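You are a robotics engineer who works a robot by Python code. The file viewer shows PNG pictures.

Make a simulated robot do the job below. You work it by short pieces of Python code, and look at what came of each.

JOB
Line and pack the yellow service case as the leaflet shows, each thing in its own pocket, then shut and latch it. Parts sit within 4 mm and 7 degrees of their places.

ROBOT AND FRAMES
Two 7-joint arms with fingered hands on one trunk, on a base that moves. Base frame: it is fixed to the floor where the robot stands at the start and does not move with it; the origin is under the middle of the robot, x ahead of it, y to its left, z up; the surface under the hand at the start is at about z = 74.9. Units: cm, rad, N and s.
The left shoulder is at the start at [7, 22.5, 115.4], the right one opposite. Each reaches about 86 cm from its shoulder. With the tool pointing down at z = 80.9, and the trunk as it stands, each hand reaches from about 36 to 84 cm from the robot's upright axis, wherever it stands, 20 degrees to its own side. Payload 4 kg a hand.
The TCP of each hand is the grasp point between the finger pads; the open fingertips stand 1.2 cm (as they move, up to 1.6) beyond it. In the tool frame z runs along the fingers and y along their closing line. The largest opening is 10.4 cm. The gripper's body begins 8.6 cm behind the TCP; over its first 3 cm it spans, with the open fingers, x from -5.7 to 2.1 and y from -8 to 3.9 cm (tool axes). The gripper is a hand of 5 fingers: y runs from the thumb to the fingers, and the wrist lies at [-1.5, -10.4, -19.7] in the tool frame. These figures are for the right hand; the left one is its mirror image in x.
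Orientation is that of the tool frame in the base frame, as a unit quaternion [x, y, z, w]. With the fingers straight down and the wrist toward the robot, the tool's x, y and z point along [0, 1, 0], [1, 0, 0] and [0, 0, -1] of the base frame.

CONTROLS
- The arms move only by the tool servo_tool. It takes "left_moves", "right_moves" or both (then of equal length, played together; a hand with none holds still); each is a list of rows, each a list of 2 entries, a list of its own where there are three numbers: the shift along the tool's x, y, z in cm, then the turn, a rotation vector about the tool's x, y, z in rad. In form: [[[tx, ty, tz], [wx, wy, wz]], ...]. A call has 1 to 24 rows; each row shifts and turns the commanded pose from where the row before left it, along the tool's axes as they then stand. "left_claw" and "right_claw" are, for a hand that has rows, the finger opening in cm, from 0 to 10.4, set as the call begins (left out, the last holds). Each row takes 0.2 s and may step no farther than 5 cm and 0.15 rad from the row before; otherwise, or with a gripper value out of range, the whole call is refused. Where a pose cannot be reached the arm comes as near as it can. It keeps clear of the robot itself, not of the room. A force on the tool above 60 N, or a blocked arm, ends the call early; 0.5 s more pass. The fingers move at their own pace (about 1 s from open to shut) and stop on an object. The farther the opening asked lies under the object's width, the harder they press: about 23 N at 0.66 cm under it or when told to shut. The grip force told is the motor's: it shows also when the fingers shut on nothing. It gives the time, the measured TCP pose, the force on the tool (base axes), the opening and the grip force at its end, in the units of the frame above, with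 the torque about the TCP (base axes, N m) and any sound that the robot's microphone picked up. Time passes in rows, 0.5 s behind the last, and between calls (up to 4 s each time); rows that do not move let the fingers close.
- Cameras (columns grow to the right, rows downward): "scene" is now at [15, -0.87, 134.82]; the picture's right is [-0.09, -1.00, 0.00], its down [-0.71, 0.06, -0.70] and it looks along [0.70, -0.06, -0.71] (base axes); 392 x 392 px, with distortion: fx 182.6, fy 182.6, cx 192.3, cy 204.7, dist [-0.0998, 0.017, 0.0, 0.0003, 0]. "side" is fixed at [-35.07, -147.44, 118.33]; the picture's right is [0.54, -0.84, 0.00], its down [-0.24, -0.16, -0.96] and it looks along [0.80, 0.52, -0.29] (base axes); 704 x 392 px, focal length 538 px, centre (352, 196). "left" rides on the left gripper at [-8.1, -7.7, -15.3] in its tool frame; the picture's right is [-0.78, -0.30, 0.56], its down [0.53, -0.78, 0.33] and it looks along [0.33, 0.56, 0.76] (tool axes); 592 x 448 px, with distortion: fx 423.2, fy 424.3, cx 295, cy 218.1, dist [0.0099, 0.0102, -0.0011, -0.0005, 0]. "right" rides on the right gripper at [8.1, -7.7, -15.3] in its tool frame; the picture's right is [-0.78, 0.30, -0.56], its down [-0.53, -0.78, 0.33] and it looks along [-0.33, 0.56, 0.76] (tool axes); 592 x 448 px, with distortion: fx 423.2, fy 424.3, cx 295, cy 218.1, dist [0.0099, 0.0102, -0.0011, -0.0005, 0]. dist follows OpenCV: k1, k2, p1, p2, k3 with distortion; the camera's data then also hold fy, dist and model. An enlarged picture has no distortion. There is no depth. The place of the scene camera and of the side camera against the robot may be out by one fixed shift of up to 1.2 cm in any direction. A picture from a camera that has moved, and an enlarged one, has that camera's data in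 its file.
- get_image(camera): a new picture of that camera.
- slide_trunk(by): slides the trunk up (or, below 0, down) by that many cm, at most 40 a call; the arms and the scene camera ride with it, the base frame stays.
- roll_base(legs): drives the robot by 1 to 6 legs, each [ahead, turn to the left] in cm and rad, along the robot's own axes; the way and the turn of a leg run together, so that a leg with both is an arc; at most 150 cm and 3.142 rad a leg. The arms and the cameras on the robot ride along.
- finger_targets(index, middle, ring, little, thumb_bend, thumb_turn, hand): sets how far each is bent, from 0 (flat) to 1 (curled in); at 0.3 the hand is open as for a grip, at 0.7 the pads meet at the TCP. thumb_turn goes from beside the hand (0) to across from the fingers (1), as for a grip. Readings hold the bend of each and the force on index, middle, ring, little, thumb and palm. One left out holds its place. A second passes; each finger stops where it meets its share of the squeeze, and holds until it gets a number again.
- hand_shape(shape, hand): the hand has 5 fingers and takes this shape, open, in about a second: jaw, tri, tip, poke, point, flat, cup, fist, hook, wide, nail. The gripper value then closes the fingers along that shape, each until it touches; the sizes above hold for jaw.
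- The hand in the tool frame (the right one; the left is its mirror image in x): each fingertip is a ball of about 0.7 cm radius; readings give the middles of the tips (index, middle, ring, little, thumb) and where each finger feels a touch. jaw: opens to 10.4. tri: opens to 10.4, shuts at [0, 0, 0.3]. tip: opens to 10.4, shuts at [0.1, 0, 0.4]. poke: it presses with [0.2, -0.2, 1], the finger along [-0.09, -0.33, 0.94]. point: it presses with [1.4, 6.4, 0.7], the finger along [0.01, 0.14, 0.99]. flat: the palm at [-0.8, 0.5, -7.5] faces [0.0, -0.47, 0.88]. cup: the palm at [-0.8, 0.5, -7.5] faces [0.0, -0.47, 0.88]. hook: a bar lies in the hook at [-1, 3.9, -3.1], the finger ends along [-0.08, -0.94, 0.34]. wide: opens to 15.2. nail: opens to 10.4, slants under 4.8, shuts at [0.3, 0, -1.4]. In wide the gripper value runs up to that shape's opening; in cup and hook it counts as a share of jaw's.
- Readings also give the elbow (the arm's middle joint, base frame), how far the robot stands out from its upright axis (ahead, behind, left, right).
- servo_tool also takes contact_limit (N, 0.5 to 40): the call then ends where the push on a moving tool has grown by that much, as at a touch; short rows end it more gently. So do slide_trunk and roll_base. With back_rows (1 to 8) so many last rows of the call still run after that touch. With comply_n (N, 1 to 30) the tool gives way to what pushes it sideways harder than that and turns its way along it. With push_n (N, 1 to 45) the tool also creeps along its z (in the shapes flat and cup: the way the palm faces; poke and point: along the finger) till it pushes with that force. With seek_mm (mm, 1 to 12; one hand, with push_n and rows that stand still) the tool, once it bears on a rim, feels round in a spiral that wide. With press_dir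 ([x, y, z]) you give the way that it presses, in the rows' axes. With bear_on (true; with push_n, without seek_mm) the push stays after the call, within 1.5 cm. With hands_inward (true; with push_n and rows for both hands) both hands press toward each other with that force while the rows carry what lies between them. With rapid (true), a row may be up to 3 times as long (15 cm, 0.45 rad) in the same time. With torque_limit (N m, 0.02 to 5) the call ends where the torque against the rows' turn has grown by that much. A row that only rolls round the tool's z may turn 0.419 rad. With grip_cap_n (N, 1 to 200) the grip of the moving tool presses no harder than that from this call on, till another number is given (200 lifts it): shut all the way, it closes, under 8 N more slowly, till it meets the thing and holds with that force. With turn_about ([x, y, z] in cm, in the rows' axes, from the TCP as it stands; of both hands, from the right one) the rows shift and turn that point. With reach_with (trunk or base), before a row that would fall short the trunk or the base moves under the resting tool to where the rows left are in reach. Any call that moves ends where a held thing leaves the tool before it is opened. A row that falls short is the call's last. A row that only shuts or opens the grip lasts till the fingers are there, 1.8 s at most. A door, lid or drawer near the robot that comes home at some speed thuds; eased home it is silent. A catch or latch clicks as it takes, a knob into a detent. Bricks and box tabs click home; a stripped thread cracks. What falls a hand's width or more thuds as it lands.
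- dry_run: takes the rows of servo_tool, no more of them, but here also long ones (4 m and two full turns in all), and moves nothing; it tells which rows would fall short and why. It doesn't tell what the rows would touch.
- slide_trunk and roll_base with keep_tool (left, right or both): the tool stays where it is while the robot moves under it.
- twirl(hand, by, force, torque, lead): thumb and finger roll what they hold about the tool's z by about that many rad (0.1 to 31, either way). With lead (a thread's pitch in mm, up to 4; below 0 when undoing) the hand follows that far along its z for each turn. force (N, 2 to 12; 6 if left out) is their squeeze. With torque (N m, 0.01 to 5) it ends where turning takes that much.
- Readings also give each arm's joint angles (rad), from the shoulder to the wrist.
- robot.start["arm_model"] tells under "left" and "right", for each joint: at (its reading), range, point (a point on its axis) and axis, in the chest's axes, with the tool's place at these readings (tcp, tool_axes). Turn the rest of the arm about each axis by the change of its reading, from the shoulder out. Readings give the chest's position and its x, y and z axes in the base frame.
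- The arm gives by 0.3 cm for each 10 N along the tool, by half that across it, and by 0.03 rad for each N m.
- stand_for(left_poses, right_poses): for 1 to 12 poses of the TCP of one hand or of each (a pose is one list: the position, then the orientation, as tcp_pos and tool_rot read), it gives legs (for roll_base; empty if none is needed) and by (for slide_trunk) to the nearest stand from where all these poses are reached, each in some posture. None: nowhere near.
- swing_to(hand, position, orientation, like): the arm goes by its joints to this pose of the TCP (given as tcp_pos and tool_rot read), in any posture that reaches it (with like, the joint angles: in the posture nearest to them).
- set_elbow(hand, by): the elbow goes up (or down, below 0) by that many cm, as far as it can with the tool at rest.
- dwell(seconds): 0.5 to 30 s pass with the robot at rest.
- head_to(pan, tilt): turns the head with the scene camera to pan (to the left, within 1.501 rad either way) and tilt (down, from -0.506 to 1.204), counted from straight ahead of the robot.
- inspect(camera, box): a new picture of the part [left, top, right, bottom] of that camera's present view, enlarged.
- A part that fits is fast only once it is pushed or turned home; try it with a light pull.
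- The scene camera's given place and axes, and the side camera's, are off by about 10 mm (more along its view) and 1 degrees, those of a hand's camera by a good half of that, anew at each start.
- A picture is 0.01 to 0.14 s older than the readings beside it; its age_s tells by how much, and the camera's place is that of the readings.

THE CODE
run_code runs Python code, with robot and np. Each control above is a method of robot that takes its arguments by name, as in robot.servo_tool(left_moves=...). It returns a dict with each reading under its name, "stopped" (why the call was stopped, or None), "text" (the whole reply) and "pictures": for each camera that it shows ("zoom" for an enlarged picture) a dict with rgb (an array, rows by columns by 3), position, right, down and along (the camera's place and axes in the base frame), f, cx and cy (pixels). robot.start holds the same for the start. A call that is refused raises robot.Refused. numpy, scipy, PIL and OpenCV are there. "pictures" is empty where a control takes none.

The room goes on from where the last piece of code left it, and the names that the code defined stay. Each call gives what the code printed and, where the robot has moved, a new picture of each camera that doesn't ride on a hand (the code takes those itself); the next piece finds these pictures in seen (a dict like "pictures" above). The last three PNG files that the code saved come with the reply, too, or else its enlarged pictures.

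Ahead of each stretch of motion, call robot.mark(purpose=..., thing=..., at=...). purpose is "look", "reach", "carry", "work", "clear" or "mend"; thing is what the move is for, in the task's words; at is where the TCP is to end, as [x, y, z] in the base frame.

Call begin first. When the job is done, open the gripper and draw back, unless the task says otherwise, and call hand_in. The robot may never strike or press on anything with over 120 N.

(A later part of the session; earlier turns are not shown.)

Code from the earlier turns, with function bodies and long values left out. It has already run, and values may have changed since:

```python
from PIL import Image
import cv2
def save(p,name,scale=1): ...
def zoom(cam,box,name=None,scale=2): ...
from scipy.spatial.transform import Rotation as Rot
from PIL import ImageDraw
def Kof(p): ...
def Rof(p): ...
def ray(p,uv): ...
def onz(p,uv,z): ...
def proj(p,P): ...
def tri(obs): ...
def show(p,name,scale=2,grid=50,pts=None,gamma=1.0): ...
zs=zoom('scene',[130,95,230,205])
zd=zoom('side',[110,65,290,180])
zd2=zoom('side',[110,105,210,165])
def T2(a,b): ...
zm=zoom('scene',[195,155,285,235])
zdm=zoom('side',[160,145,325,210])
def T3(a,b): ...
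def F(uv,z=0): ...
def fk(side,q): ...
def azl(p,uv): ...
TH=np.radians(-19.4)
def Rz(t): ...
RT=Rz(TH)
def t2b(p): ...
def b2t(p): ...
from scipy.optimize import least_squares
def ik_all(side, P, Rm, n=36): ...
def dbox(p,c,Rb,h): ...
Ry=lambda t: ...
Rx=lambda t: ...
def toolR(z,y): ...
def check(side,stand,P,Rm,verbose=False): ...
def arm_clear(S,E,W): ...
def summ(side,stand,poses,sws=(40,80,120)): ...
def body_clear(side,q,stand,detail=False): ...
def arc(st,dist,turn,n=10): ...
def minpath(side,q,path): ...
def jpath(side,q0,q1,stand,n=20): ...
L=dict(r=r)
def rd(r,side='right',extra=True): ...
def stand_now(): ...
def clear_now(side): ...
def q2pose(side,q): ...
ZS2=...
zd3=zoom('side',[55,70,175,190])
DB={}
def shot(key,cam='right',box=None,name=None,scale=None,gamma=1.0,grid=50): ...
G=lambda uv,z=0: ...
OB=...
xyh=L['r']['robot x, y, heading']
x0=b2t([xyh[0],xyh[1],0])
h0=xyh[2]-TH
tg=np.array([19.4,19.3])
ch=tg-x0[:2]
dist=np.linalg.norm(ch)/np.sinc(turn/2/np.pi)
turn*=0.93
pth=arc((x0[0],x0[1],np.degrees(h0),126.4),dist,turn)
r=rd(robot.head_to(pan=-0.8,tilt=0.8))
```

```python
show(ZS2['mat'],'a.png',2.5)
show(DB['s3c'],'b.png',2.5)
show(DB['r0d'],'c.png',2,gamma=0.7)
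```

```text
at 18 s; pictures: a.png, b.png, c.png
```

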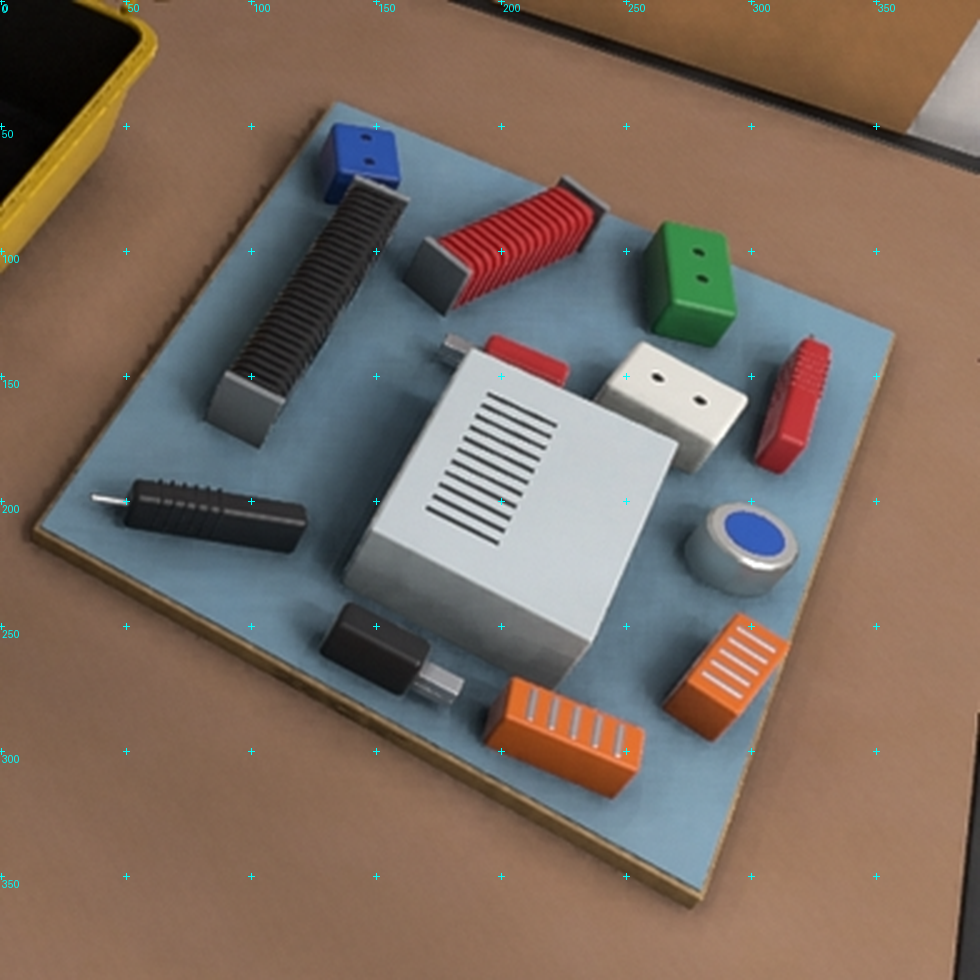

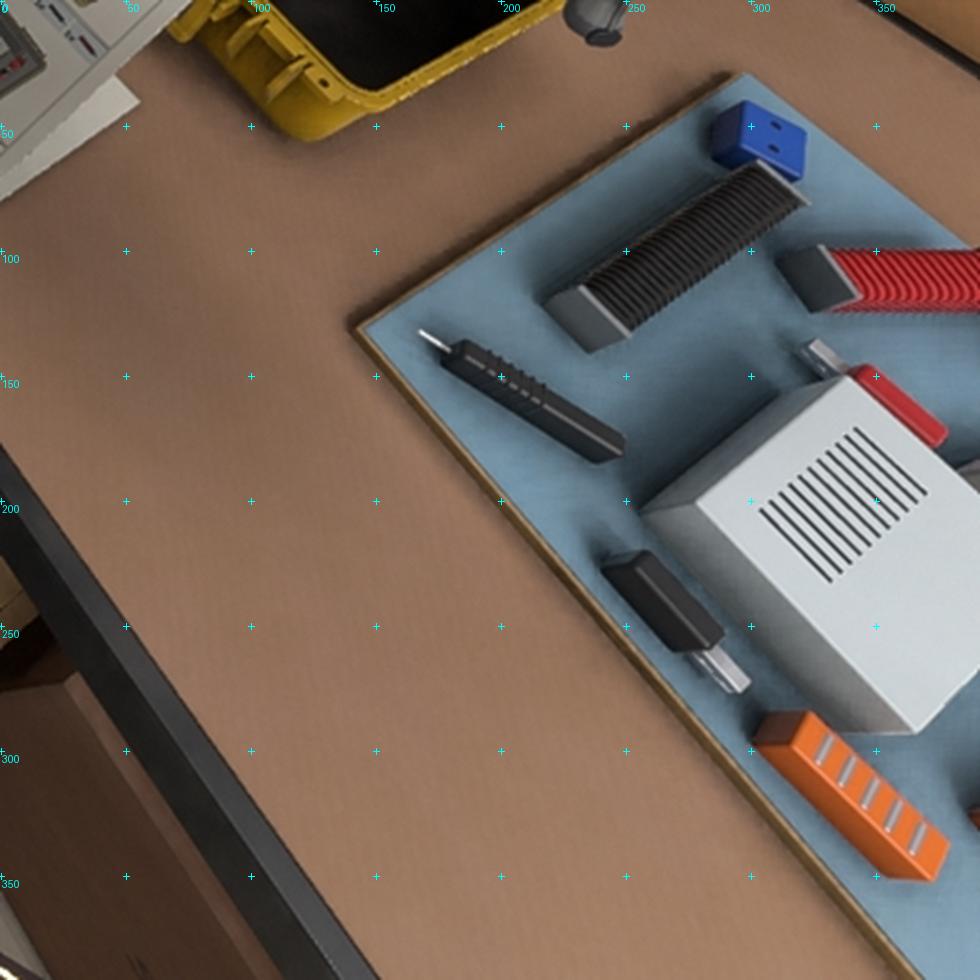

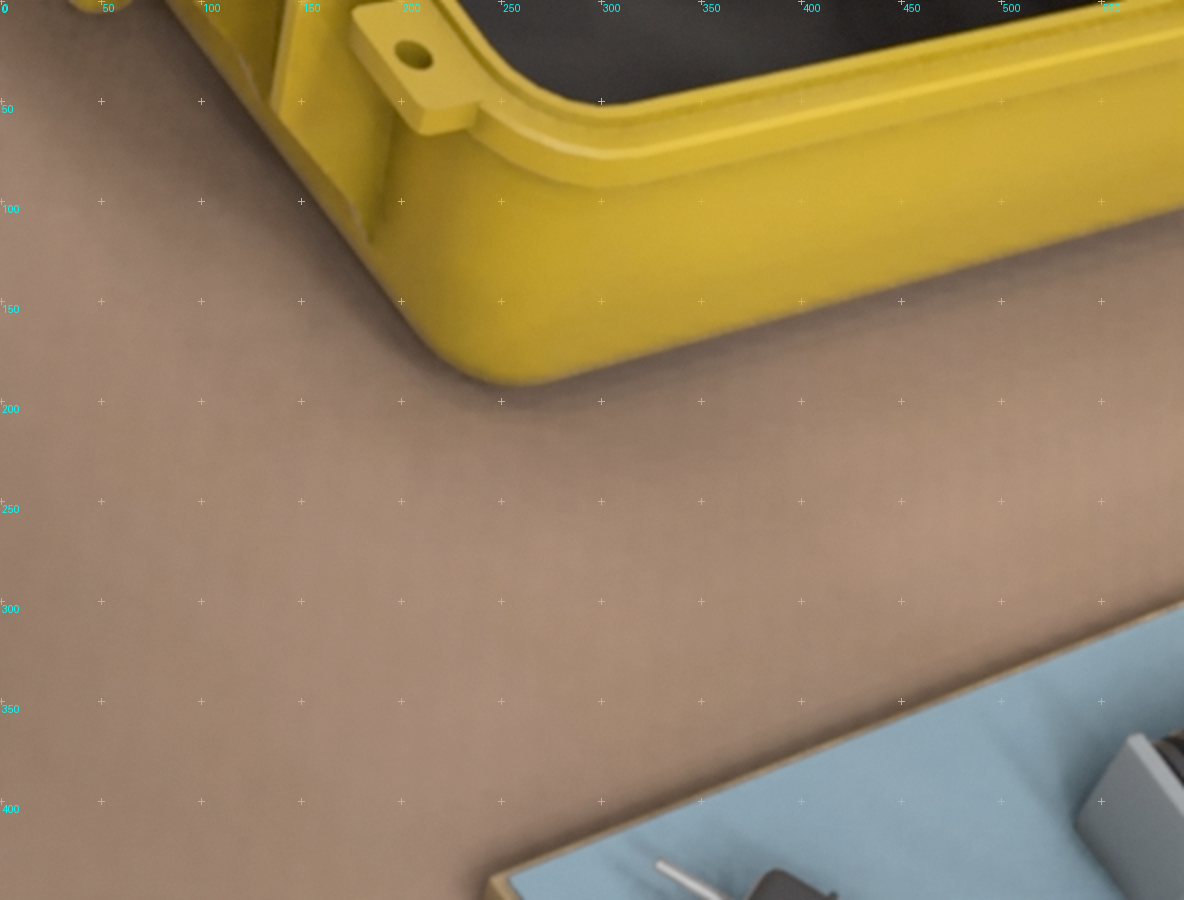

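```python
for k,p in dict(zs=zs,zm=zm,S2mat=ZS2['mat'],S2stack=ZS2['stack'],S2case=ZS2['case'],S2leaf=ZS2['leaf']).items(): DB[k]=dict(p,cam='scene')
for k,p in dict(zd=zd,zdm=zdm,zd2=zd2,zd3=zd3).items(): DB[k]=dict(p,cam='side')
OBS={}
def add(key,sc,**kw):
    for n,uv in kw.items(): OBS[(key,n)]=((uv[0]/sc-.5,uv[1]/sc-.5),(uv[2] if len(uv)>2 else 1.0))
add('zs',2.5,holeR=(546,828),leafTR=(347,597),liddot=(548,404),blue1=(887,676),blue2=(895,688))
add('zm',2.5,blue1=(326,219),blue2=(334,240),green1=(644,258),green2=(653,280),white1=(637,375),white2=(679,386),round=(754,493),psuFL=(417,571),psuFR=(641,617),psuBR=(668,424),psuBL=(467,383),s1=(463,539),s2=(537,555),s3=(492,421),s4=(561,433),ptip=(146,615),matFL=(101,659,2),matFR=(790,831,2),matBR=(823,297,2),matBL=(292,199,2))
add('S2mat',2.5,blue1=(365,137),blue2=(369,161),green1=(699,251),green2=(702,278),white1=(658,377),white2=(700,400),round=(754,532),psuFL=(371,528),psuFR=(591,639),psuBR=(678,441),psuBL=(471,348),s1=(427,508),s2=(499,543),s3=(488,394),s4=(557,425),ptip=(92,495),matFL=(38,525,2),matFR=(699,890,2),matBR=(893,332,2),matBL=(336,101,2))
add('s3c',2.5,blue1=(775,126),blue2=(773,149),psuFL=(694,503),psuFR=(917,731),psuBL=(848,377),s1=(760,510),s2=(831,581),s3=(855,428),s4=(927,494),ptip=(419,331),matFL=(361,328,2),matBL=(743,73,2),holeR=(323,82),footR=(140,102))
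add('s3a',2.5,footR=(971,29))
add('s4a',2.5,holeR=(677,788),leafTR=(538,622),liddot=(638,34),c2=(237,495),c3=(314,491),c4=(368,554),boardBR=(128,300,2),sh2BR=(77,220,2),sh1BR=(62,216,2))
add('s4b',2.5,leafTL=(90,278),sh1BR=(834,246,2),boardBR=(891,323,2))
add('S2stack',2.6,sh1BL=(153,150),sh1BR=(663,341),leafTR=(972,597),sh2BR=(678,346,2))
add('zd',2,leafTR=(236,174,2),holeR=(505,555),blue1=(1150,636,2),blue2=(1123,641,2),liddot=(1024,323),footR=(384,717),white1=(1131,724),white2=(1142,734),green1=(1320,695),green2=(1291,703))
add('zdm',2,psuFL=(300,318),psuFR=(383,373),psuBR=(747,323),psuBL=(655,274),white1=(870,338),white2=(885,350),green1=(1112,302),green2=(1075,311),round=(760,401),matFR=(299,570,2),matBR=(1322,415,2),matFL=(70,385,2),s1=(381,316),s2=(406,333),s3=(605,289),s4=(632,303))
add('zd2',2,sh1FR=(452,355),sh1BR=(1129,291),sh1BL=(845,188),sh2BR=(1171,313),sh2FR=(495,378),sh2FRb=(503,480),sh3FR=(535,479),sh3FRb=(540,545),sh4FR=(570,544),sh4FRb=(575,591),holeR=(838,538),holeL=(622,396),boardFR=(480,636,2),sh1FRb=(454,380))
add('zd3',2,leafTL=(589,78),leafTR=(812,134,2),footR=(951,652))
add('r0a',2,ptip=(247,177),matFL=(100,190,2),psuFL=(801,490),psuFR=(1094,888),s1=(947,500),s2=(1042,628))
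add('r0b',2,blue1=(482,137),blue2=(461,175),green1=(829,550),green2=(809,588),white1=(655,699),white2=(690,758),psuBL=(403,526),psuBR=(606,803),psuFL=(27,738),s1=(148,744),s2=(224,848),s3=(376,608),s4=(447,703),matBL=(497,73,2))
add('r0c',2,round=(922,235),matFR=(417,847,2),psuFR=(471,332))
add('r0d',2,holeR=(413,54),ptip=(657,863),matFL=(510,878,2))
add('r1a',2,holeL=(262,412),c1=(409,668),c2=(620,659),c3=(704,767),c4=(656,900,3),sh1BR=(838,122),sh2BR=(862,147),sh2FR=(99,88),sh2FRb=(62,169),sh3FR=(97,173),sh3FRb=(74,221),sh4FR=(104,226),sh1FR=(52,64,2),sh1FRb=(44,83,2),boardBR=(815,338,2))
add('r1b',2,holeR=(333,628),leafTR=(160,164,3))
add('r1d',2,ptip=(168,876),matFL=(68,843,2),holeR=(247,358))
add('r2a',2,leafTL=(187,94),sh1FL=(230,380),sh1BL=(892,612))
add('r2b',2,holeL=(310,656),sh2FR=(238,227))
ZP={'footR':(75.1,0.15)}
CAL={}
def stkey(p): return p['cam']+str(tuple(np.round(p['position'],1)))
def basekey(k):
    p=DB[k]
    if p['cam']=='side' or 'rd' not in p: return None
    xy=tuple(np.round(p['rd']['robot x, y, heading'],1))
    return None if abs(xy[0])<1 else xy
def corr(p,cal=None,st=None,bs=None):
    cal=cal or CAL; c=cal[p['cam']]; R=Rof(p); o=np.array(p['position'],float)
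    o=o+R.T@c[:3]; R=Rot.from_rotvec(c[3:6]).as_matrix().T@R
    if p['cam']!='right': o=o+cal['shift']
    if st is None: st=cal.get(stkey(p))
    if st is not None: o=o+st[:3]; R=R@Rot.from_rotvec(st[3:]).as_matrix().T
    q=dict(p); q['position']=o; q['right'],q['down'],q['along']=R; return q
PT={}
def bundle(verbose=True):
    keys=sorted({k for k,n in OBS}); names=sorted({n for k,n in OBS})
    names=[n for n in names if len({stkey(DB[k]) for k,m in OBS if m==n})>=2 or n in ZP or n in KP]
    sts=sorted({stkey(DB[k]) for k in keys if DB[k]['cam']!='side'})
    X0=[]
    for n in names:
        if n in PT: X0.append(PT[n])
        elif n in KP: X0.append(KP[n][0])
        else:
            ob=[(DB[k],OBS[(k,m)][0]) for k,m in OBS if m==n]
            X0.append(tri(ob)[0] if len({stkey(o[0]) for o in ob})>1 else onz(*ob[0],ZP[n][0]))
    ns=len(sts); x0=np.r_[np.zeros(21+6*ns),np.ravel(X0)]
    ni={n:i for i,n in enumerate(names)}
    byk={k:[(ni[n],OBS[(kk,n)]) for kk,n in OBS if kk==k and n in ni] for k in keys}
    def unpack(x):
        cal={'scene':x[0:6],'side':x[6:12],'right':x[12:18],'shift':x[18:21]}
        for i,s in enumerate(sts): cal[s]=x[21+6*i:27+6*i]
        return cal,x[21+6*ns:].reshape(-1,3)
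    def res(x,detail=False):
        cal,X=unpack(x); out=[];det=[]
        for k in keys:
            if not byk[k]: continue
            q=corr(DB[k],cal); uv=proj(q,X[[i for i,_ in byk[k]]])
            e=(uv-np.array([o[0] for _,o in byk[k]]))/np.array([o[1] for _,o in byk[k]])[:,None]/0.6
            out.append(e.ravel()); det+=[(k,names[i],ee) for (i,_),ee in zip(byk[k],e)]
        if detail: return det
        out+=[x[0:12]/np.tile([.8,.8,1.2,.017,.017,.017],2),x[12:18]/[.4,.4,.5,.009,.009,.009],x[18:21]/.6,x[21:21+6*ns]/np.tile([.07,.07,.07,.0015,.0015,.0015],ns)]
        out.append(np.array([(X[ni[n],2]-z)/s for n,(z,s) in ZP.items() if n in ni]))
        out+= [(X[ni[n]]-P)/s for n,(P,s) in KP.items() if n in ni]
        return np.concatenate(out)
    f=least_squares(res,x0,loss='soft_l1',f_scale=2,x_scale='jac',max_nfev=25)
    cal,X=unpack(f.x); CAL.clear();CAL.update(cal); PT.update({n:X[i] for n,i in ni.items()})
    C=np.linalg.pinv(f.jac.T@f.jac); sd=np.sqrt(np.diag(C))
    if verbose:
        print('cost',f.cost,'n',len(f.fun))
        for i,c in enumerate(('scene','side','right')): print(c,cal[c][:3],np.degrees(cal[c][3:]),'sd',sd[6*i:6*i+3],np.degrees(sd[6*i+3:6*i+6]))
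        print('shift',cal['shift'])
        for s in sts[-12:]: print(s,cal[s][:3],np.degrees(cal[s][3:]))
        print([(k,n,e) for k,n,e in res(f.x,True) if np.abs(e).max()>3])
    return {n:sd[21+6*ns+3*i:24+6*ns+3*i] for n,i in ni.items()}
KP={}
import time; t=time.time(); SD=bundle(); print(time.time()-t)
for n in PT: print(n,b2t(PT[n]),SD[n])
```

```text
cost 296.82900478328713 n 396
scene [-0.48  0.29 -0.39] [ 0.2  -0.13 -0.01] sd [0.26 0.38 0.4 ] [0.16 0.19 0.18]
side [-0.12  0.11 -1.27] [-0.05 -0.13 -0.21] sd [0.56 0.54 0.78] [0.16 0.2  0.19]
right [ 0.43  0.05 -0.07] [-0.09  0.3   0.51] sd [0.32 0.24 0.26] [0.18 0.2  0.17]
shift [-0.29  0.17 -0.03]
right(38.4, -18.3, 126.0) [ 0.07 -0.09  0.19] [-0.11 -0.02 -0.07]
right(57.4, 5.0, 126.2) [ 0.03 -0.19  0.06] [-0.09  0.03 -0.1 ]
right(64.0, 26.4, 126.0) [ 0.08 -0.09 -0.03] [-0.03  0.09 -0.07]
scene(14.6, 2.4, 145.8) [-0.07  0.01  0.03] [ 0.1  -0.06  0.02]
scene(15.0, -0.9, 134.8) [-0.01  0.03 -0.03] [ 0.01 -0.05  0.03]
scene(26.9, 12.4, 145.8) [-0.04  0.02 -0.04] [0.1  0.06 0.04]
scene(37.8, 14.6, 145.8) [-0.01  0.04 -0.03] [-0.11 -0.18  0.03]
[('r1a', 'c3', array([-11.06,   0.08])), ('r1a', 'c4', array([-10.56,  -2.68])), ('s4a', 'holeR', array([-4.95,  0.78])), ('s4a', 'leafTR', array([-3.21,  2.05])), ('s4a', 'c2', array([23.04, -8.8 ])), ('s4a', 'c3', array([21.43, -5.97])), ('s4a', 'c4', array([ 5.69, -0.44])), ('s4a', 'boardBR', array([ 7.61, -0.18])), ('s4b', 'boardBR', array([ 6.92, -1.  ])), ('zm', 'psuFR', array([-0.52,  3.85]))]
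36.36996841430664
blue1 [99.97  8.21 77.97] [0.43 0.42 0.32]
blue2 [98.07  7.54 78.08] [0.42 0.42 0.32]
boardBR [91.33 49.49 81.71] [2.97 0.85 2.94]
c2 [81.78 40.78 83.28] [5.07 1.08 6.63]
c3 [82.04 37.83 84.2 ] [4.28 0.53 5.33]
c4 [80.73 36.02 82.07] [2.25 0.39 2.79]
footR [68.62 28.8  74.66] [0.32 0.31 0.29]
green1 [100.27  -7.82  78.18] [0.42 0.44 0.32]
green2 [98.43 -8.26 78.18] [0.41 0.44 0.32]
holeL [75.68 47.07 82.92] [0.35 0.32 0.29]
holeR [73.42 23.28 83.03] [0.32 0.32 0.28]
leafTL [ 64.18  70.93 101.03] [0.37 0.32 0.31]
leafTR [ 64.51  28.62 101.29] [0.29 0.29 0.29]
liddot [106.1   32.19  90.51] [0.44 0.43 0.32]
matBL [105.32  10.41  75.52] [0.65 0.45 0.48]
matBR [103.17 -17.4   75.41] [0.45 0.47 0.34]
matFL [68.59 13.33 75.49] [0.32 0.32 0.29]
matFR [ 66.21 -14.29  75.65] [0.33 0.36 0.3 ]
psuBL [85.74  0.18 79.77] [0.36 0.39 0.3 ]
psuBR [84.97 -8.67 79.8 ] [0.36 0.4  0.3 ]
psuFL [72.76  1.3  79.83] [0.32 0.35 0.29]
psuFR [71.98 -7.64 79.78] [0.33 0.36 0.29]
ptip [70.22 11.86 76.91] [0.32 0.33 0.29]
round [ 83.27 -12.75  78.1 ] [0.36 0.4  0.3 ]
s1 [75.05 -0.41 79.91] [0.33 0.35 0.29]
s2 [74.74 -3.36 79.95] [0.33 0.36 0.29]
s3 [83.18 -1.08 79.82] [0.35 0.38 0.3 ]
s4 [82.85 -4.04 79.95] [0.36 0.38 0.3 ]
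sh1BL [93.96 80.63 83.02] [0.5  0.42 0.34]
sh1BR [93.4  54.75 83.11] [0.43 0.38 0.31]
sh1FR [73.4  54.88 83.21] [0.36 0.33 0.3 ]
sh1FRb [73.4  54.93 82.48] [0.36 0.33 0.3 ]
sh2BR [94.59 54.61 82.32] [0.43 0.38 0.32]
sh2FR [74.52 54.93 82.41] [0.36 0.32 0.3 ]
sh2FRb [74.53 54.9  79.49] [0.37 0.33 0.3 ]
sh3FR [75.37 54.9  79.4 ] [0.37 0.33 0.3 ]
sh3FRb [75.37 54.9  77.48] [0.37 0.33 0.3 ]
sh4FR [76.12 54.85 77.39] [0.37 0.33 0.3 ]
white1 [90.35 -7.61 78.23] [0.38 0.41 0.31]
white2 [89.93 -9.49 78.23] [0.38 0.41 0.31]
at 18 s; pictures: none, as the robot has not moved
```

```python
def bkey(p):
    if p['cam']=='side' or 'rd' not in p: return 'b0'
    xy=p['rd']['robot x, y, heading']
    return 'b0' if abs(xy[0])<1 else 'b%.0f_%.0f_%.1f'%tuple(xy)
def corr(p):
    c=CAL[p['cam']]; R=Rof(p); o=np.array(p['position'],float)
    o=o+R.T@c[:3]; R=Rot.from_rotvec(c[3:6]).as_matrix().T@R
    if p['cam']!='right': o=o+CAL['shift']
    st=CAL.get(stkey(p))
    if st is not None: o=o+st[:3]; R=R@Rot.from_rotvec(st[3:]).as_matrix().T
    b=CAL.get(bkey(p))
    if b is not None: Rb=Rz(b[2]); o=Rb@(o-BC)+BC+np.r_[b[:2],0]; R=R@Rb.T
    q=dict(p); q['position']=o; q['right'],q['down'],q['along']=R; return q
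BC=np.array([24.6,10.4,0]); REFB=bkey(DB['r2'])
def bundle(verbose=True,sb=(0.5,0.5,0.01),sp=(.07,.0015)):
    names=sorted({n for k,n in OBS})
    names=[n for n in names if len({stkey(DB[k]) for k,m in OBS if m==n})>=2 or n in ZP or n in KP]
    ni={n:i for i,n in enumerate(names)}
    ob=[(k,n) for k,n in OBS if n in ni]
    sts=sorted({stkey(DB[k]) for k,n in ob}); si={s:i for i,s in enumerate(sts)}
    bs=sorted({bkey(DB[k]) for k,n in ob}); bi={s:i for i,s in enumerate(bs)}
    ci={'scene':0,'side':1,'right':2}
    Rn=np.array([Rof(DB[k]) for k,n in ob]); On=np.array([DB[k]['position'] for k,n in ob],float)
    xy=[]
    for (k,n),R in zip(ob,Rn): v=R@ray(DB[k],OBS[(k,n)][0])[1]; xy.append(v[:2]/v[2])
    xy=np.array(xy); W=np.array([DB[k]['f']/OBS[(k,n)][1]/0.6 for k,n in ob])
    Ic=np.array([ci[DB[k]['cam']] for k,n in ob]);Is=np.array([si[stkey(DB[k])] for k,n in ob]);Ib=np.array([bi[bkey(DB[k])] for k,n in ob]);Ip=np.array([ni[n] for k,n in ob])
    X0=[]
    for n in names:
        o=[(corr(DB[k]) if CAL else DB[k],OBS[(k,m)][0]) for k,m in ob if m==n]
        X0.append(KP[n][0] if n in KP else onz(*o[0],ZP[n][0]) if n in ZP else tri(o)[0])
    ns=len(sts);nb=len(bs);o1=21+6*ns;o2=o1+3*nb
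    x0=np.r_[np.zeros(o2),np.ravel(X0)]
    zi=[ni[n] for n in ZP if n in ni]; zv=np.array([ZP[n] for n in ZP if n in ni]).reshape(-1,2)
    ki=[ni[n] for n in KP if n in ni]; kv=np.array([KP[n][0] for n in KP if n in ni]).reshape(-1,3); ks=np.array([KP[n][1] for n in KP if n in ni]).reshape(-1,1)
    pri=np.r_[np.tile([.8,.8,1.2,.017,.017,.017],2),[.4,.4,.5,.009,.009,.009],[.6]*3,np.concatenate([[1e-4]*6 if s.startswith('side') else [sp[0]]*3+[sp[1]]*3 for s in sts]),np.concatenate([[1e-4]*3 if b==REFB else sb for b in bs])]
    def res(x,detail=False):
        C=x[:18].reshape(3,6);S=x[21:o1].reshape(-1,6);B=x[o1:o2].reshape(-1,3);X=x[o2:].reshape(-1,3)
        P=X[Ip]-BC-np.c_[B[Ib,:2],np.zeros(len(Ib))]; c,s=np.cos(B[Ib,2]),np.sin(B[Ib,2])
        P=np.c_[c*P[:,0]+s*P[:,1],-s*P[:,0]+c*P[:,1],P[:,2]]+BC
        o=On+np.einsum('nji,nj->ni',Rn,C[Ic,:3])+(Ic<2)[:,None]*x[18:21]+S[Is,:3]
        v=np.einsum('nji,nj->ni',Rot.from_rotvec(S[:,3:]).as_matrix()[Is],P-o)
        v=np.einsum('nij,nj->ni',Rn,v); v=np.einsum('nji,nj->ni',Rot.from_rotvec(C[:,3:]).as_matrix()[Ic],v)
        e=(v[:,:2]/v[:,2:]-xy)*W[:,None]
        if detail: return e
        n2=(e*e).sum(1); e=e*np.sqrt(8*(np.sqrt(1+n2/4)-1)/(n2+1e-12)+1e-12)[:,None]
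        return np.r_[e.ravel(),x[:o2]/pri,(X[zi,2]-zv[:,0])/zv[:,1],((X[ki]-kv)/ks).ravel()]
    f=least_squares(res,x0,x_scale='jac',max_nfev=40,method='lm' if False else 'trf'); x=f.x
    CAL.clear();CAL.update({'scene':x[0:6],'side':x[6:12],'right':x[12:18],'shift':x[18:21]})
    for s,i in si.items(): CAL[s]=x[21+6*i:27+6*i]
    for s,i in bi.items(): CAL[s]=x[o1+3*i:o1+3+3*i]
    X=x[o2:].reshape(-1,3); PT.update({n:X[i] for n,i in ni.items()})
    sd=np.sqrt(np.diag(np.linalg.inv(f.jac.T@f.jac)))
    if verbose:
        print('cost',f.cost,'obs',2*len(ob),'nfev',f.nfev)
        for i,c in enumerate(('scene','side','right')): print(c,CAL[c][:3],np.degrees(CAL[c][3:]),'sd',sd[6*i:6*i+3],np.degrees(sd[6*i+3:6*i+6]))
        print('shift',CAL['shift'],[(b,CAL[b]*[1,1,57.3]) for b in bs])
        if verbose>1:
            for s in sts: print(s,CAL[s][:3],np.degrees(CAL[s][3:]))
        print([(k,n,e) for (k,n),e in zip(ob,res(x,True)) if np.abs(e).max()>3])
    return {n:sd[o2+3*i:o2+3+3*i] for n,i in ni.items()}
ZP.update(c2=(75.3,.3),c3=(75.3,.3),c4=(75.3,.3),c1=(75.3,.3),boardBR=(75.7,.2),boardFR=(75.7,.2))
t=time.time(); SD=bundle(2); print(time.time()-t)
for n in PT: print(n,b2t(PT[n]),SD.get(n))
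```

```text
cost 63.3803036884711 obs 336 nfev 16
scene [-0.75  0.48 -0.48] [ 0.58 -0.38 -0.14] sd [0.27 0.39 0.39] [0.14 0.21 0.21]
side [-0.44  0.33  1.36] [ 0.35 -0.46 -0.33] sd [0.6  0.52 0.77] [0.14 0.24 0.18]
right [ 0.3  -0.21 -0.36] [-0.    0.08  0.45] sd [0.28 0.24 0.2 ] [0.18 0.19 0.2 ]
shift [-0.43  0.28 -0.37] [('b0', array([ 0.04, -0.03, -0.02])), ('b15_4_0.5', array([ 0.01, -0.1 , -0.06])), ('b25_10_0.8', array([-0.,  0.,  0.]))]
right(38.4, -18.3, 126.0) [0.01 0.   0.04] [-0.03 -0.02  0.02]
right(57.4, 5.0, 126.2) [ 0.   -0.01 -0.02] [ 0.02 -0.   -0.04]
right(64.0, 26.4, 126.0) [-0.01 -0.   -0.  ] [-0.01  0.03  0.01]
scene(14.6, 2.4, 145.8) [-0.02 -0.    0.03] [ 0.01  0.02 -0.03]
scene(15.0, -0.9, 134.8) [ 0.01 -0.   -0.02] [ 0.01  0.04 -0.  ]
scene(26.9, 12.4, 145.8) [-0.    0.    0.01] [-0.01 -0.04  0.04]
scene(37.8, 14.6, 145.8) [ 0.    0.   -0.02] [ 0.   -0.03 -0.01]
side(-35.1, -147.4, 118.3) [ 0.  0. -0.] [ 0. -0.  0.]
[('zm', 'psuFR', array([-0.32,  3.22]))]
1.7684006690979004
blue1 [99.09  8.86 78.44] [0.4  0.41 0.19]
blue2 [97.23  8.2  78.53] [0.39 0.4  0.19]
boardBR [96.09 53.47 75.74] [0.47 0.4  0.19]
c2 [86.72 44.54 75.28] [0.41 0.35 0.24]
c3 [88.13 41.38 75.28] [0.41 0.35 0.25]
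c4 [85.49 38.09 75.31] [0.41 0.35 0.27]
footR [68.14 29.22 75.05] [0.29 0.29 0.13]
green1 [99.44 -7.03 78.58] [0.41 0.43 0.19]
green2 [97.63 -7.47 78.57] [0.4  0.42 0.19]
holeL [75.03 47.4  83.35] [0.32 0.31 0.15]
holeR [72.87 23.77 83.35] [0.29 0.3  0.14]
leafTL [ 63.58  71.19 101.29] [0.34 0.32 0.19]
leafTR [ 64.1   29.08 101.27] [0.26 0.26 0.18]
liddot [105.13  32.86  90.87] [0.4  0.41 0.19]
matBL [104.82  11.13  75.68] [0.59 0.44 0.37]
matBR [102.34 -16.5   75.85] [0.45 0.46 0.22]
matFL [68.08 13.88 75.83] [0.29 0.29 0.16]
matFR [ 65.86 -13.6   75.87] [0.33 0.34 0.18]
psuBL [85.11  0.85 80.1 ] [0.35 0.36 0.17]
psuBR [84.38 -7.94 80.1 ] [0.36 0.38 0.17]
psuFL [72.3   1.91 80.08] [0.31 0.32 0.16]
psuFR [71.56 -6.97 80.  ] [0.32 0.33 0.16]
ptip [69.71 12.42 77.26] [0.29 0.3  0.16]
round [ 82.71 -11.99  78.4 ] [0.36 0.38 0.18]
s1 [74.57  0.23 80.17] [0.32 0.33 0.16]
s2 [74.27 -2.71 80.2 ] [0.32 0.33 0.16]
s3 [82.6  -0.41 80.13] [0.34 0.36 0.16]
s4 [82.28 -3.35 80.25] [0.34 0.36 0.17]
sh1BL [92.86 80.66 83.68] [0.48 0.43 0.19]
sh1BR [92.46 54.99 83.66] [0.39 0.38 0.16]
sh1FR [72.74 55.16 83.65] [0.33 0.32 0.15]
sh1FRb [72.75 55.21 82.93] [0.33 0.32 0.15]
sh2BR [93.63 54.83 82.9 ] [0.39 0.38 0.17]
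sh2FR [73.85 55.2  82.86] [0.33 0.31 0.15]
sh2FRb [73.86 55.17 79.98] [0.33 0.32 0.15]
sh3FR [74.69 55.17 79.89] [0.33 0.32 0.15]
sh3FRb [74.68 55.17 78.  ] [0.34 0.32 0.15]
sh4FR [75.43 55.12 77.92] [0.34 0.32 0.15]
white1 [89.67 -6.86 78.58] [0.37 0.39 0.18]
white2 [89.27 -8.73 78.58] [0.38 0.4  0.18]
boardFR [72.53 54.54 75.7 ] [0.8  1.13 0.2 ]
c1 [80.87 44.82 75.3 ] [0.31 0.29 0.3 ]
at 18 s; pictures: none, as the robot has not moved
```

```python
FR={'tbl':(np.zeros(3),RT)}
def f2b(fr,p): o,R=FR[fr]; return o+np.array(p,float)@R.T
def b2f(fr,p): o,R=FR[fr]; return (np.array(p,float)-o)@R
def ortho(keys,z,ar,lr,name,fr='tbl',ppc=None,gamma=1.0,lines=None,step=1,ret=False):
    # image up = +a, image left = +l
    if isinstance(keys,str): keys=[keys]
    ppc=ppc or 1100/max(ar[1]-ar[0],lr[1]-lr[0])
    H=int((ar[1]-ar[0])*ppc);W=int((lr[1]-lr[0])*ppc)
    A,Lq=np.meshgrid(ar[1]-(np.arange(H)+.5)/ppc,lr[1]-(np.arange(W)+.5)/ppc,indexing='ij')
    P=f2b(fr,np.c_[A.ravel(),Lq.ravel(),np.full(A.size,z)]); out=np.zeros((H,W,3),np.uint8);done=np.zeros((H,W),bool)
    for k in keys:
        q=corr(DB[k]); c=(P-q['position'])@Rof(q).T; x=c[:,0]/c[:,2];y=c[:,1]/c[:,2]
        if q.get('dist') is not None:
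            d=q['dist'];r2=x*x+y*y;g=1+d[0]*r2+d[1]*r2*r2
            x,y=x*g+2*d[2]*x*y+d[3]*(r2+2*x*x),y*g+d[2]*(r2+2*y*y)+2*d[3]*x*y
        u=(x*q['f']+q['cx']).reshape(H,W).astype(np.float32);v=(y*q.get('fy',q['f'])+q['cy']).reshape(H,W).astype(np.float32)
        im=cv2.remap(q['rgb'],u,v,cv2.INTER_CUBIC); m=(u>0)&(v>0)&(u<q['rgb'].shape[1]-1)&(v<q['rgb'].shape[0]-1)&~done&(c[:,2].reshape(H,W)>0)
        out[m]=im[m];done|=m
    if ret: return out,ppc
    im=Image.fromarray((255*(out/255.)**gamma).astype(np.uint8)); d=ImageDraw.Draw(im)
    px=lambda a,l:((lr[1]-l)*ppc,(ar[1]-a)*ppc)
    for a in np.arange(np.ceil(ar[0]/step)*step,ar[1],step):
        for l in np.arange(np.ceil(lr[0]/step)*step,lr[1],step):
            x,y=px(a,l); d.line([x-2,y,x+2,y],fill=(0,255,255));d.line([x,y-2,x,y+2],fill=(0,255,255))
        d.text((2,px(a,0)[1]-5),'%g'%a,fill=(0,255,0))
    for l in np.arange(np.ceil(lr[0]/step)*step,lr[1],step): d.text((px(0,l)[0]-5,2),'%g'%l,fill=(0,255,0))
    for ln in (lines or []): d.line([px(p[0],p[1]) for p in ln],fill=(255,0,255))
    im.save(name); L['ortho']=(ar,lr,ppc); return ppc
def pz(k,uv,z,sc=2,fr='tbl'): return b2f(fr,onz(corr(DB[k]),(uv[0]/sc-.5,uv[1]/sc-.5),z))
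def rect(c,h,yaw=0):
    R=Rz(np.radians(yaw))[:2,:2]; return [np.array(c[:2])+R@(np.array(s)*h) for s in [(1,1),(1,-1),(-1,-1),(-1,1),(1,1)]]
hm=(PT['holeL']+PT['holeR'])/2; dv=PT['holeL']-PT['holeR']; yw=np.arctan2(dv[1],dv[0])-np.pi/2
print(np.degrees(yw),np.degrees(yw-TH))
FR['case']=(np.r_[hm[:2],0]+Rz(yw)@[12,0,0],Rz(yw))
print(ortho(['r1a','r1b','r1c'],83.6,(-15,15),(-16,16),'a.png','case',ppc=36,gamma=0.6))
ortho(['s4a'],83.6,(-15,15),(-16,16),'b.png','case',ppc=36,gamma=0.6)
ortho(['r1a','r1b','r1c'],75.3,(-15,15),(-16,16),'c.png','case',ppc=36,gamma=0.5)
```

```text
-24.60618723296022 -5.20618723296022
36
at 18 s; pictures: a.png, b.png, c.png
```

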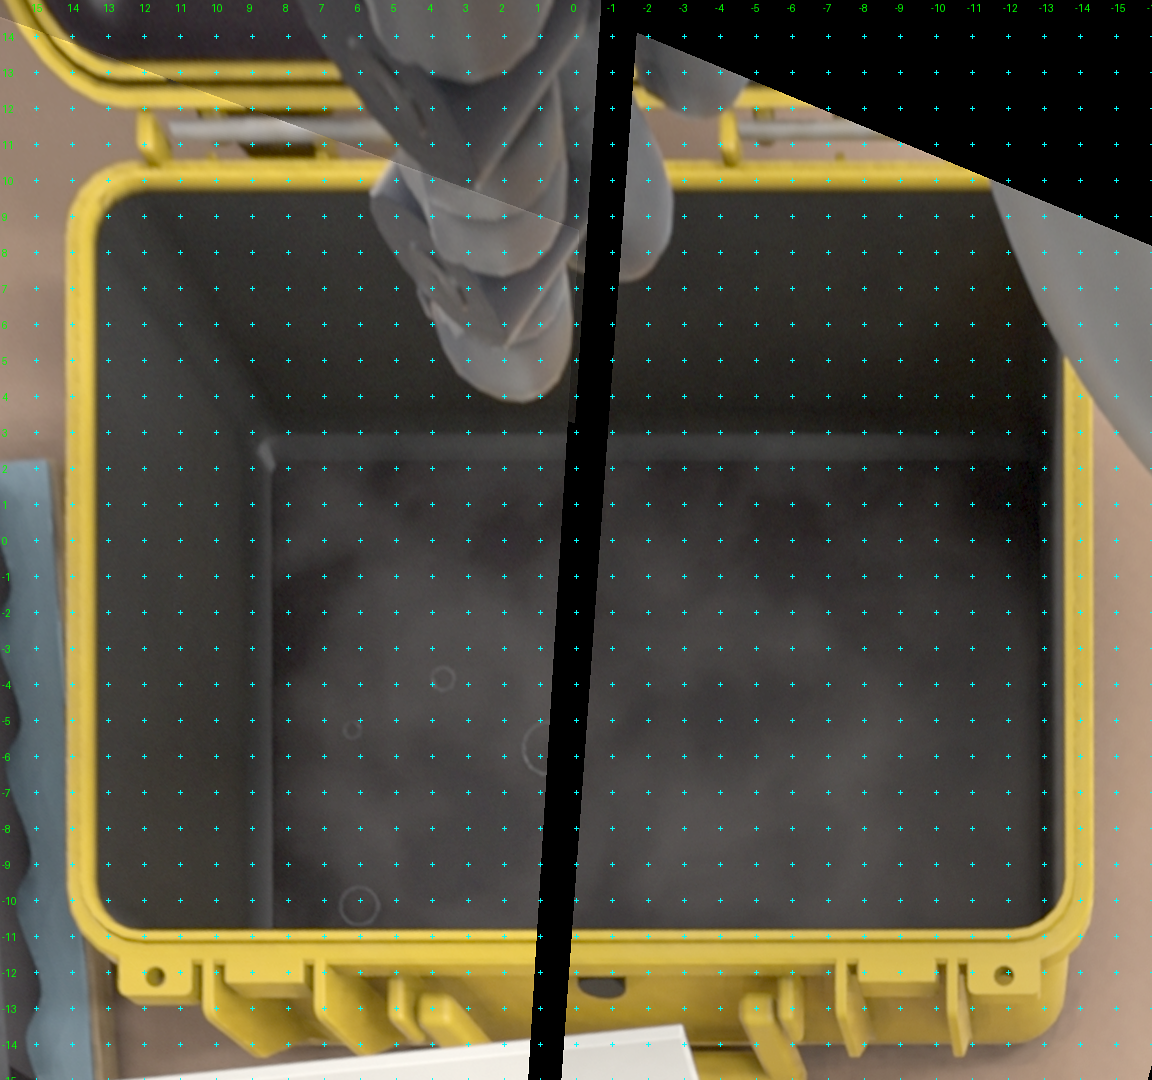

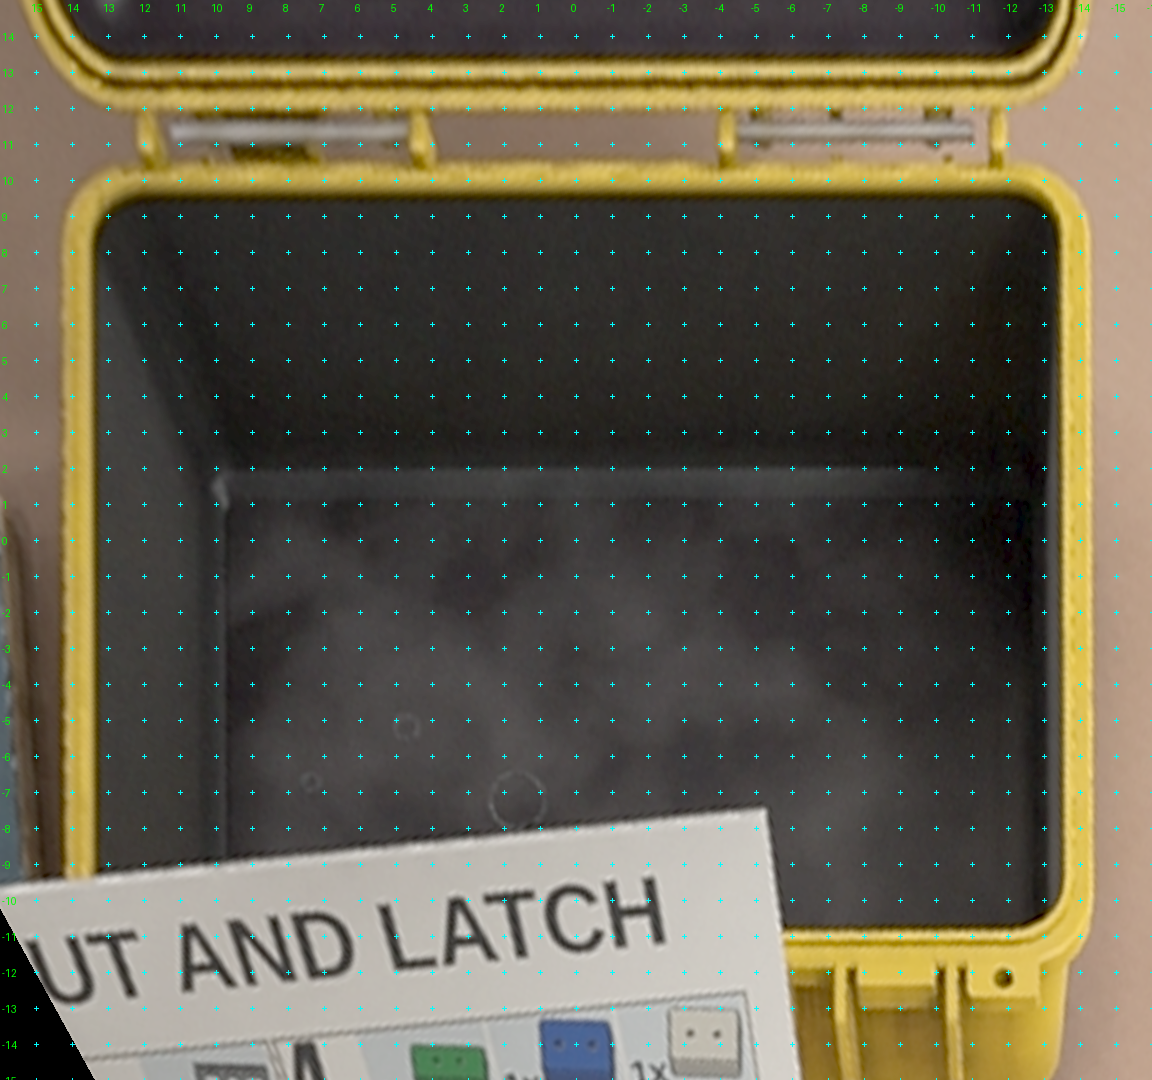

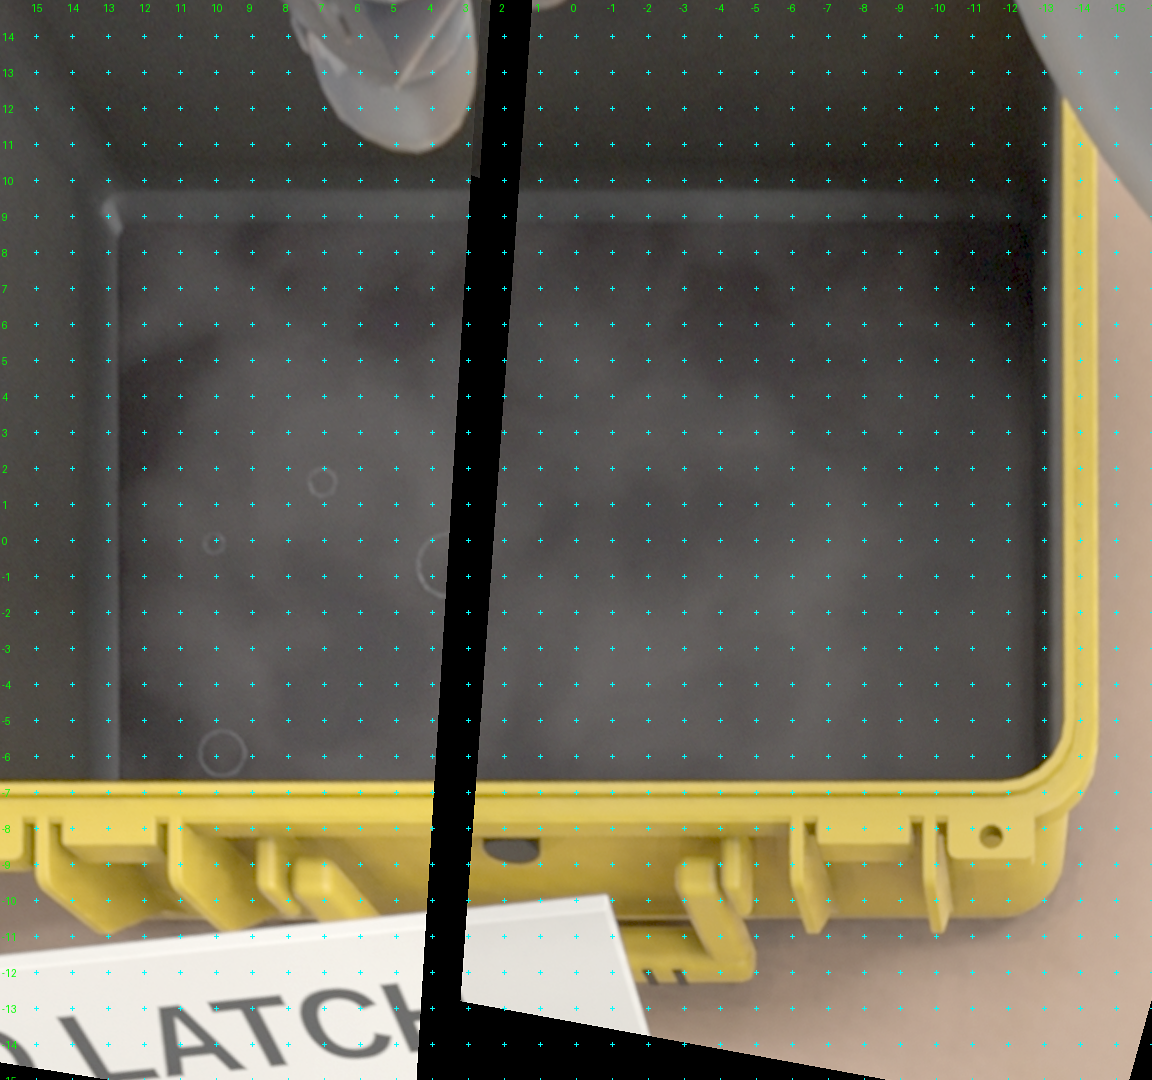

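```python
FR['case']=(f2b('case',[-0.4,-0.05,0]),FR['case'][1]); print('case centre',b2t(FR['case'][0]))
OB['leaf']=(np.array([56.4,50.1,88.1]),Ry(np.radians(30)),np.array([0.5,21.3,15.3]))
cc=b2t(FR['case'][0]); OB['lid']=(cc+Rz(np.radians(-5.2))@[19.5,0,92.3],Rz(np.radians(-5.2))@Ry(np.radians(35)),np.array([1.6,14.3,11.5]))
from scipy.spatial.transform import Slerp
def pose(fr='tbl',r=None):
    r=r or L['r']; return b2f(fr,r['right_tcp_pos']),FR[fr][1].T@Rot.from_quat(r['right_tool_rot']).as_matrix()
def tips(fr='tbl',r=None):
    r=r or L['r']; P,R=pose(fr,r); return P+np.array(r['right_fingertips'])@R.T
def ang(R0,R1): return np.linalg.norm(Rot.from_matrix(R0.T@R1).as_rotvec())
def plan(wps,fr='tbl',v=4.0,w=0.14,start=None,ease=True,blend=1.0,about=None,nmin=1):
    # wps: list of (P,R or None); returns rows and poses along a smooth path
    P0,R0=start or pose(fr); Ps=[P0];Rs=[R0]
    for P,R in wps: Ps.append(np.array(P,float));Rs.append(Rs[-1] if R is None else R)
    ab=np.zeros(3) if about is None else np.array(about,float)
    Qs=[P+R@ab for P,R in zip(Ps,Rs)]
    vs=np.broadcast_to(v,len(wps))
    T=np.r_[0,np.cumsum([max(np.linalg.norm(Qs[i+1]-Qs[i])/vs[i],ang(Rs[i],Rs[i+1])/w,1e-3) for i in range(len(wps))])]
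    n=max(nmin,int(np.ceil(T[-1]+(1 if ease and T[-1]>1.5 else 0)-1e-6)))
    sl=Slerp(T,Rot.from_matrix(Rs))
    wt=np.ones(n)
    if ease and n>2: wt[0]=wt[-1]=0.5
    ts=np.r_[0,np.cumsum(wt)]/wt.sum()*T[-1]; ts[-1]=T[-1]
    out=[]
    for t in ts:
        h=min(blend,t,T[-1]-t); tt=np.clip(t+h*np.linspace(-1,1,7),0,T[-1])
        Q=np.array([np.interp(tt,T,np.array(Qs)[:,i]).mean() for i in range(3)]); R=sl(tt).mean().as_matrix()
        out.append((Q-R@ab,R))
    rows=[[(a[1].T@(b[0]-a[0])).tolist(),Rot.from_matrix(a[1].T@b[1]).as_rotvec().tolist()] for a,b in zip(out[:-1],out[1:])]
    return rows,out
def go(wps,fr='tbl',claw=None,still=0,pre=0,v=4.0,w=0.14,start=None,ease=True,blend=1.0,about=None,nmin=1,quiet=False,**kw):
    rows,ps=plan(wps,fr,v,w,start,ease,blend,about,nmin); Z=[[0,0,0],[0,0,0]]; rows=[Z]*pre+rows+[Z]*still
    for i in range(0,len(rows),24):
        k=dict(kw)
        if claw is not None and i==0: k['right_claw']=float(claw)
        r=robot.servo_tool(right_moves=rows[i:i+24],**k); L['r']=r
        if r['stopped']: break
    rd(r,extra=not quiet); P,R=pose(fr); print('   rows',len(rows),fr,P,'err',P-ps[-1][0],'rot err',np.degrees(Rot.from_matrix(R@ps[-1][1].T).as_rotvec()))
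    L['cmd']=(f2b(fr,ps[-1][0]),FR[fr][1]@ps[-1][1]) if not r['stopped'] else (f2b(fr,P),FR[fr][1]@R)
    return r
def cmd(fr='tbl'): return b2f(fr,L['cmd'][0]),FR[fr][1].T@L['cmd'][1]
def mk(purpose,thing,P,fr='tbl'): robot.mark(purpose=purpose,thing=thing,at=np.round(f2b(fr,P),1).tolist())
def swivel_now():
    r=L['r'];P,Rm,pts,_=fk('right',r['right_joint angles']);S,E,W=pts[1],pts[3],pts[5];u=(W-S)/np.linalg.norm(W-S)
    v0=np.array([0,0,-1.])+u*u[2];v0/=np.linalg.norm(v0);v1=-np.cross(u,v0);e=E-S;return np.degrees(np.arctan2(e@v1,e@v0)),np.linalg.norm(W-S)
def sols(P,R,sw,fr='tbl',stand=None):
    Pt=b2t(f2b(fr,P));Rt=RT.T@FR[fr][1]@R; d,res=check('right',stand or stand_now(),Pt,Rt)
    return d,[(c,q) for s,c,q,mg in res if s==sw and q[1]<2.0]
def palmup(th,yaw=0):
    t=np.radians(th); return Rz(np.radians(yaw))@toolR([0,np.cos(t),-np.sin(t)],[0,-np.sin(t),-np.cos(t)])
print(swivel_now())
for P,th in [([84,59.5,91],60),([84,59.5,86],60),([84,55,83],65),([84,54,88.5],15),([86,35,93],5),([85,24,86],25)]:
    for sw in (60,90): print(P,th,sw,sols(P,palmup(th),sw))
d,s=sols([84,59.5,93],palmup(60),80); q1=[q for c,q in s if q[5]>0][0]
print(jpath('right',np.array(L['r']['right_joint angles']),q1,stand_now()))
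```

```text
case centre [85.5  34.48  0.  ]
(66.0502078073703, 29.459608634489364)
[84, 59.5, 91] 60 60 (59.958122708807196, [(8.7, array([ 1.05,  0.65, -0.84,  0.85,  0.96, -1.69,  2.77])), (8.7, array([ 1.05,  0.65, -0.84,  0.85, -2.18,  1.69, -0.37]))])
[84, 59.5, 91] 60 90 (59.958122708807196, [(13.9, array([ 1.3 ,  0.73, -1.47,  0.85,  1.44, -1.49,  2.85])), (13.9, array([ 1.3 ,  0.73, -1.47,  0.85, -1.7 ,  1.49, -0.29]))])
[84, 59.5, 86] 60 60 (61.25112019732412, [(6.7, array([ 1.01,  0.59, -0.84,  0.73,  0.93, -1.58,  2.73])), (6.7, array([ 1.01,  0.59, -0.84,  0.73, -2.21,  1.58, -0.42]))])
[84, 59.5, 86] 60 90 (61.25112019732412, [(11.4, array([ 1.21,  0.67, -1.45,  0.73,  1.41, -1.41,  2.8 ])), (11.4, array([ 1.21,  0.67, -1.45,  0.73, -1.73,  1.41, -0.34]))])
[84, 55, 83] 65 60 (60.471114643067814, [(5.0, array([ 0.9 ,  0.63, -0.78,  0.8 ,  0.87, -1.63,  2.73])), (5.0, array([ 0.9 ,  0.63, -0.78,  0.8 , -2.27,  1.63, -0.41]))])
[84, 55, 83] 65 90 (60.471114643067814, [(10.2, array([ 1.12,  0.72, -1.4 ,  0.8 ,  1.35, -1.44,  2.82])), (10.2, array([ 1.12,  0.72, -1.4 ,  0.8 , -1.79,  1.44, -0.32]))])
[84, 54, 88.5] 15 60 (50.70214381050638, [(8.2, array([ 0.15,  0.88, -0.12,  1.44,  1.21, -0.95,  2.6 ])), (8.2, array([ 0.15,  0.88, -0.12,  1.44, -1.93,  0.95, -0.54]))])
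[84, 54, 88.5] 15 90 (50.70214381050638, [(12.0, array([ 0.43,  1.18, -0.77,  1.44,  1.52, -0.61,  2.7 ])), (12.0, array([ 0.43,  1.18, -0.77,  1.44, -1.62,  0.61, -0.44]))])
[86, 35, 93] 5 60 (46.727559943570725, [(18.1, array([-0.52,  0.75,  0.69,  1.63,  1.56, -1.08,  2.13])), (18.1, array([-0.52,  0.75,  0.69,  1.63, -1.58,  1.08, -1.01]))])
[86, 35, 93] 5 90 (46.727559943570725, [(18.1, array([-0.87,  1.05,  0.59,  1.63,  1.98, -0.7 ,  2.03])), (18.1, array([-0.87,  1.05,  0.59,  1.63, -1.16,  0.7 , -1.11]))])
[85, 24, 86] 25 60 (46.74001450627638, [(19.6, array([-0.62,  0.65,  0.82,  1.63,  1.28, -1.32,  2.1 ])), (19.6, array([-0.62,  0.65,  0.82,  1.63, -1.87,  1.32, -1.04]))])
[85, 24, 86] 25 90 (46.74001450627638, [(19.6, array([-0.97,  0.92,  0.7 ,  1.63,  1.6 , -0.93,  2.16])), (19.6, array([-0.97,  0.92,  0.7 ,  1.63, -1.54,  0.93, -0.98]))])
({'leaf': [8.0, 5.4, 3.7, 2.9, 9.7, 12.8, ('min', 2.3)], 'shelf': [36.2, 38.6, 38.6, 38.6, 38.6, 38.6, ('min', 36.2)], 'lid': [31.2, 31.2, 29.6, 25.1, 20.4, 15.5, ('min', 15.5)], 'wall': [31.5, 28.5, 23.2, 20.5, 21.8, 22.2, ('min', 20.5)], 'table': [34.6, 29.5, 24.2, 19.5, 15.9, 13.8, ('min', 13.8)]}, 'dev', 5.6, 'sink', 0.0)
at 18 s; pictures: none, as the robot has not moved
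```

```python
def down(yaw,ty=0,tx=0):
    # tool down, tool y at heading yaw (deg); then tilt about tool y and tool x
    return Rz(np.radians(yaw))@toolR([0,0,-1],[1,0,0])@Ry(np.radians(ty))@Rx(np.radians(tx))
mk('reach','base foam pad',[84,59.5,92])
R1=Slerp([0,1],Rot.from_matrix([pose()[1],palmup(60)]))(0.45).as_matrix()
r=go([([80,55,106],R1)],claw=3.6,v=3.5); print(swivel_now()); print(r['right_fingertips'],r['right_bend'])
shot('r3',name='a.png',gamma=0.7)
```

```text
t 20.7 stop None | tcp [ 93.61  25.14 105.95] tbl [ 79.94  54.81 105.95] F [-0.1, 0.0, 0.4] T [-0.03, -0.01, 0.04] w 3.57 gf 0.0
   q [0.929, 0.969, -0.651, 1.677, -2.358, 1.782, -1.529] elb [ 73.82  20.48 116.04] chest [24.49, 10.71, 126.42] ff [0.1, 0.1, 0.1, 0.0, 0.1, 0.0] clear {}
   rows 10 tbl [ 79.94  54.81 105.95] err [-0.06 -0.19 -0.05] rot err [-0.12 -0.01  0.01]
(61.40585321411879, 45.792806280766655)
[[0.66, 2.54, 0.41], [-1.12, 2.49, 0.41], [-2.74, 2.47, -0.09], [-4.27, 2.81, -1.22], [-0.04, -2.42, 0.32]] [0.56, 0.56, 0.56, 0.56, 0.56, 1.0]
at 21 s; pictures: scene, side, a.png
```

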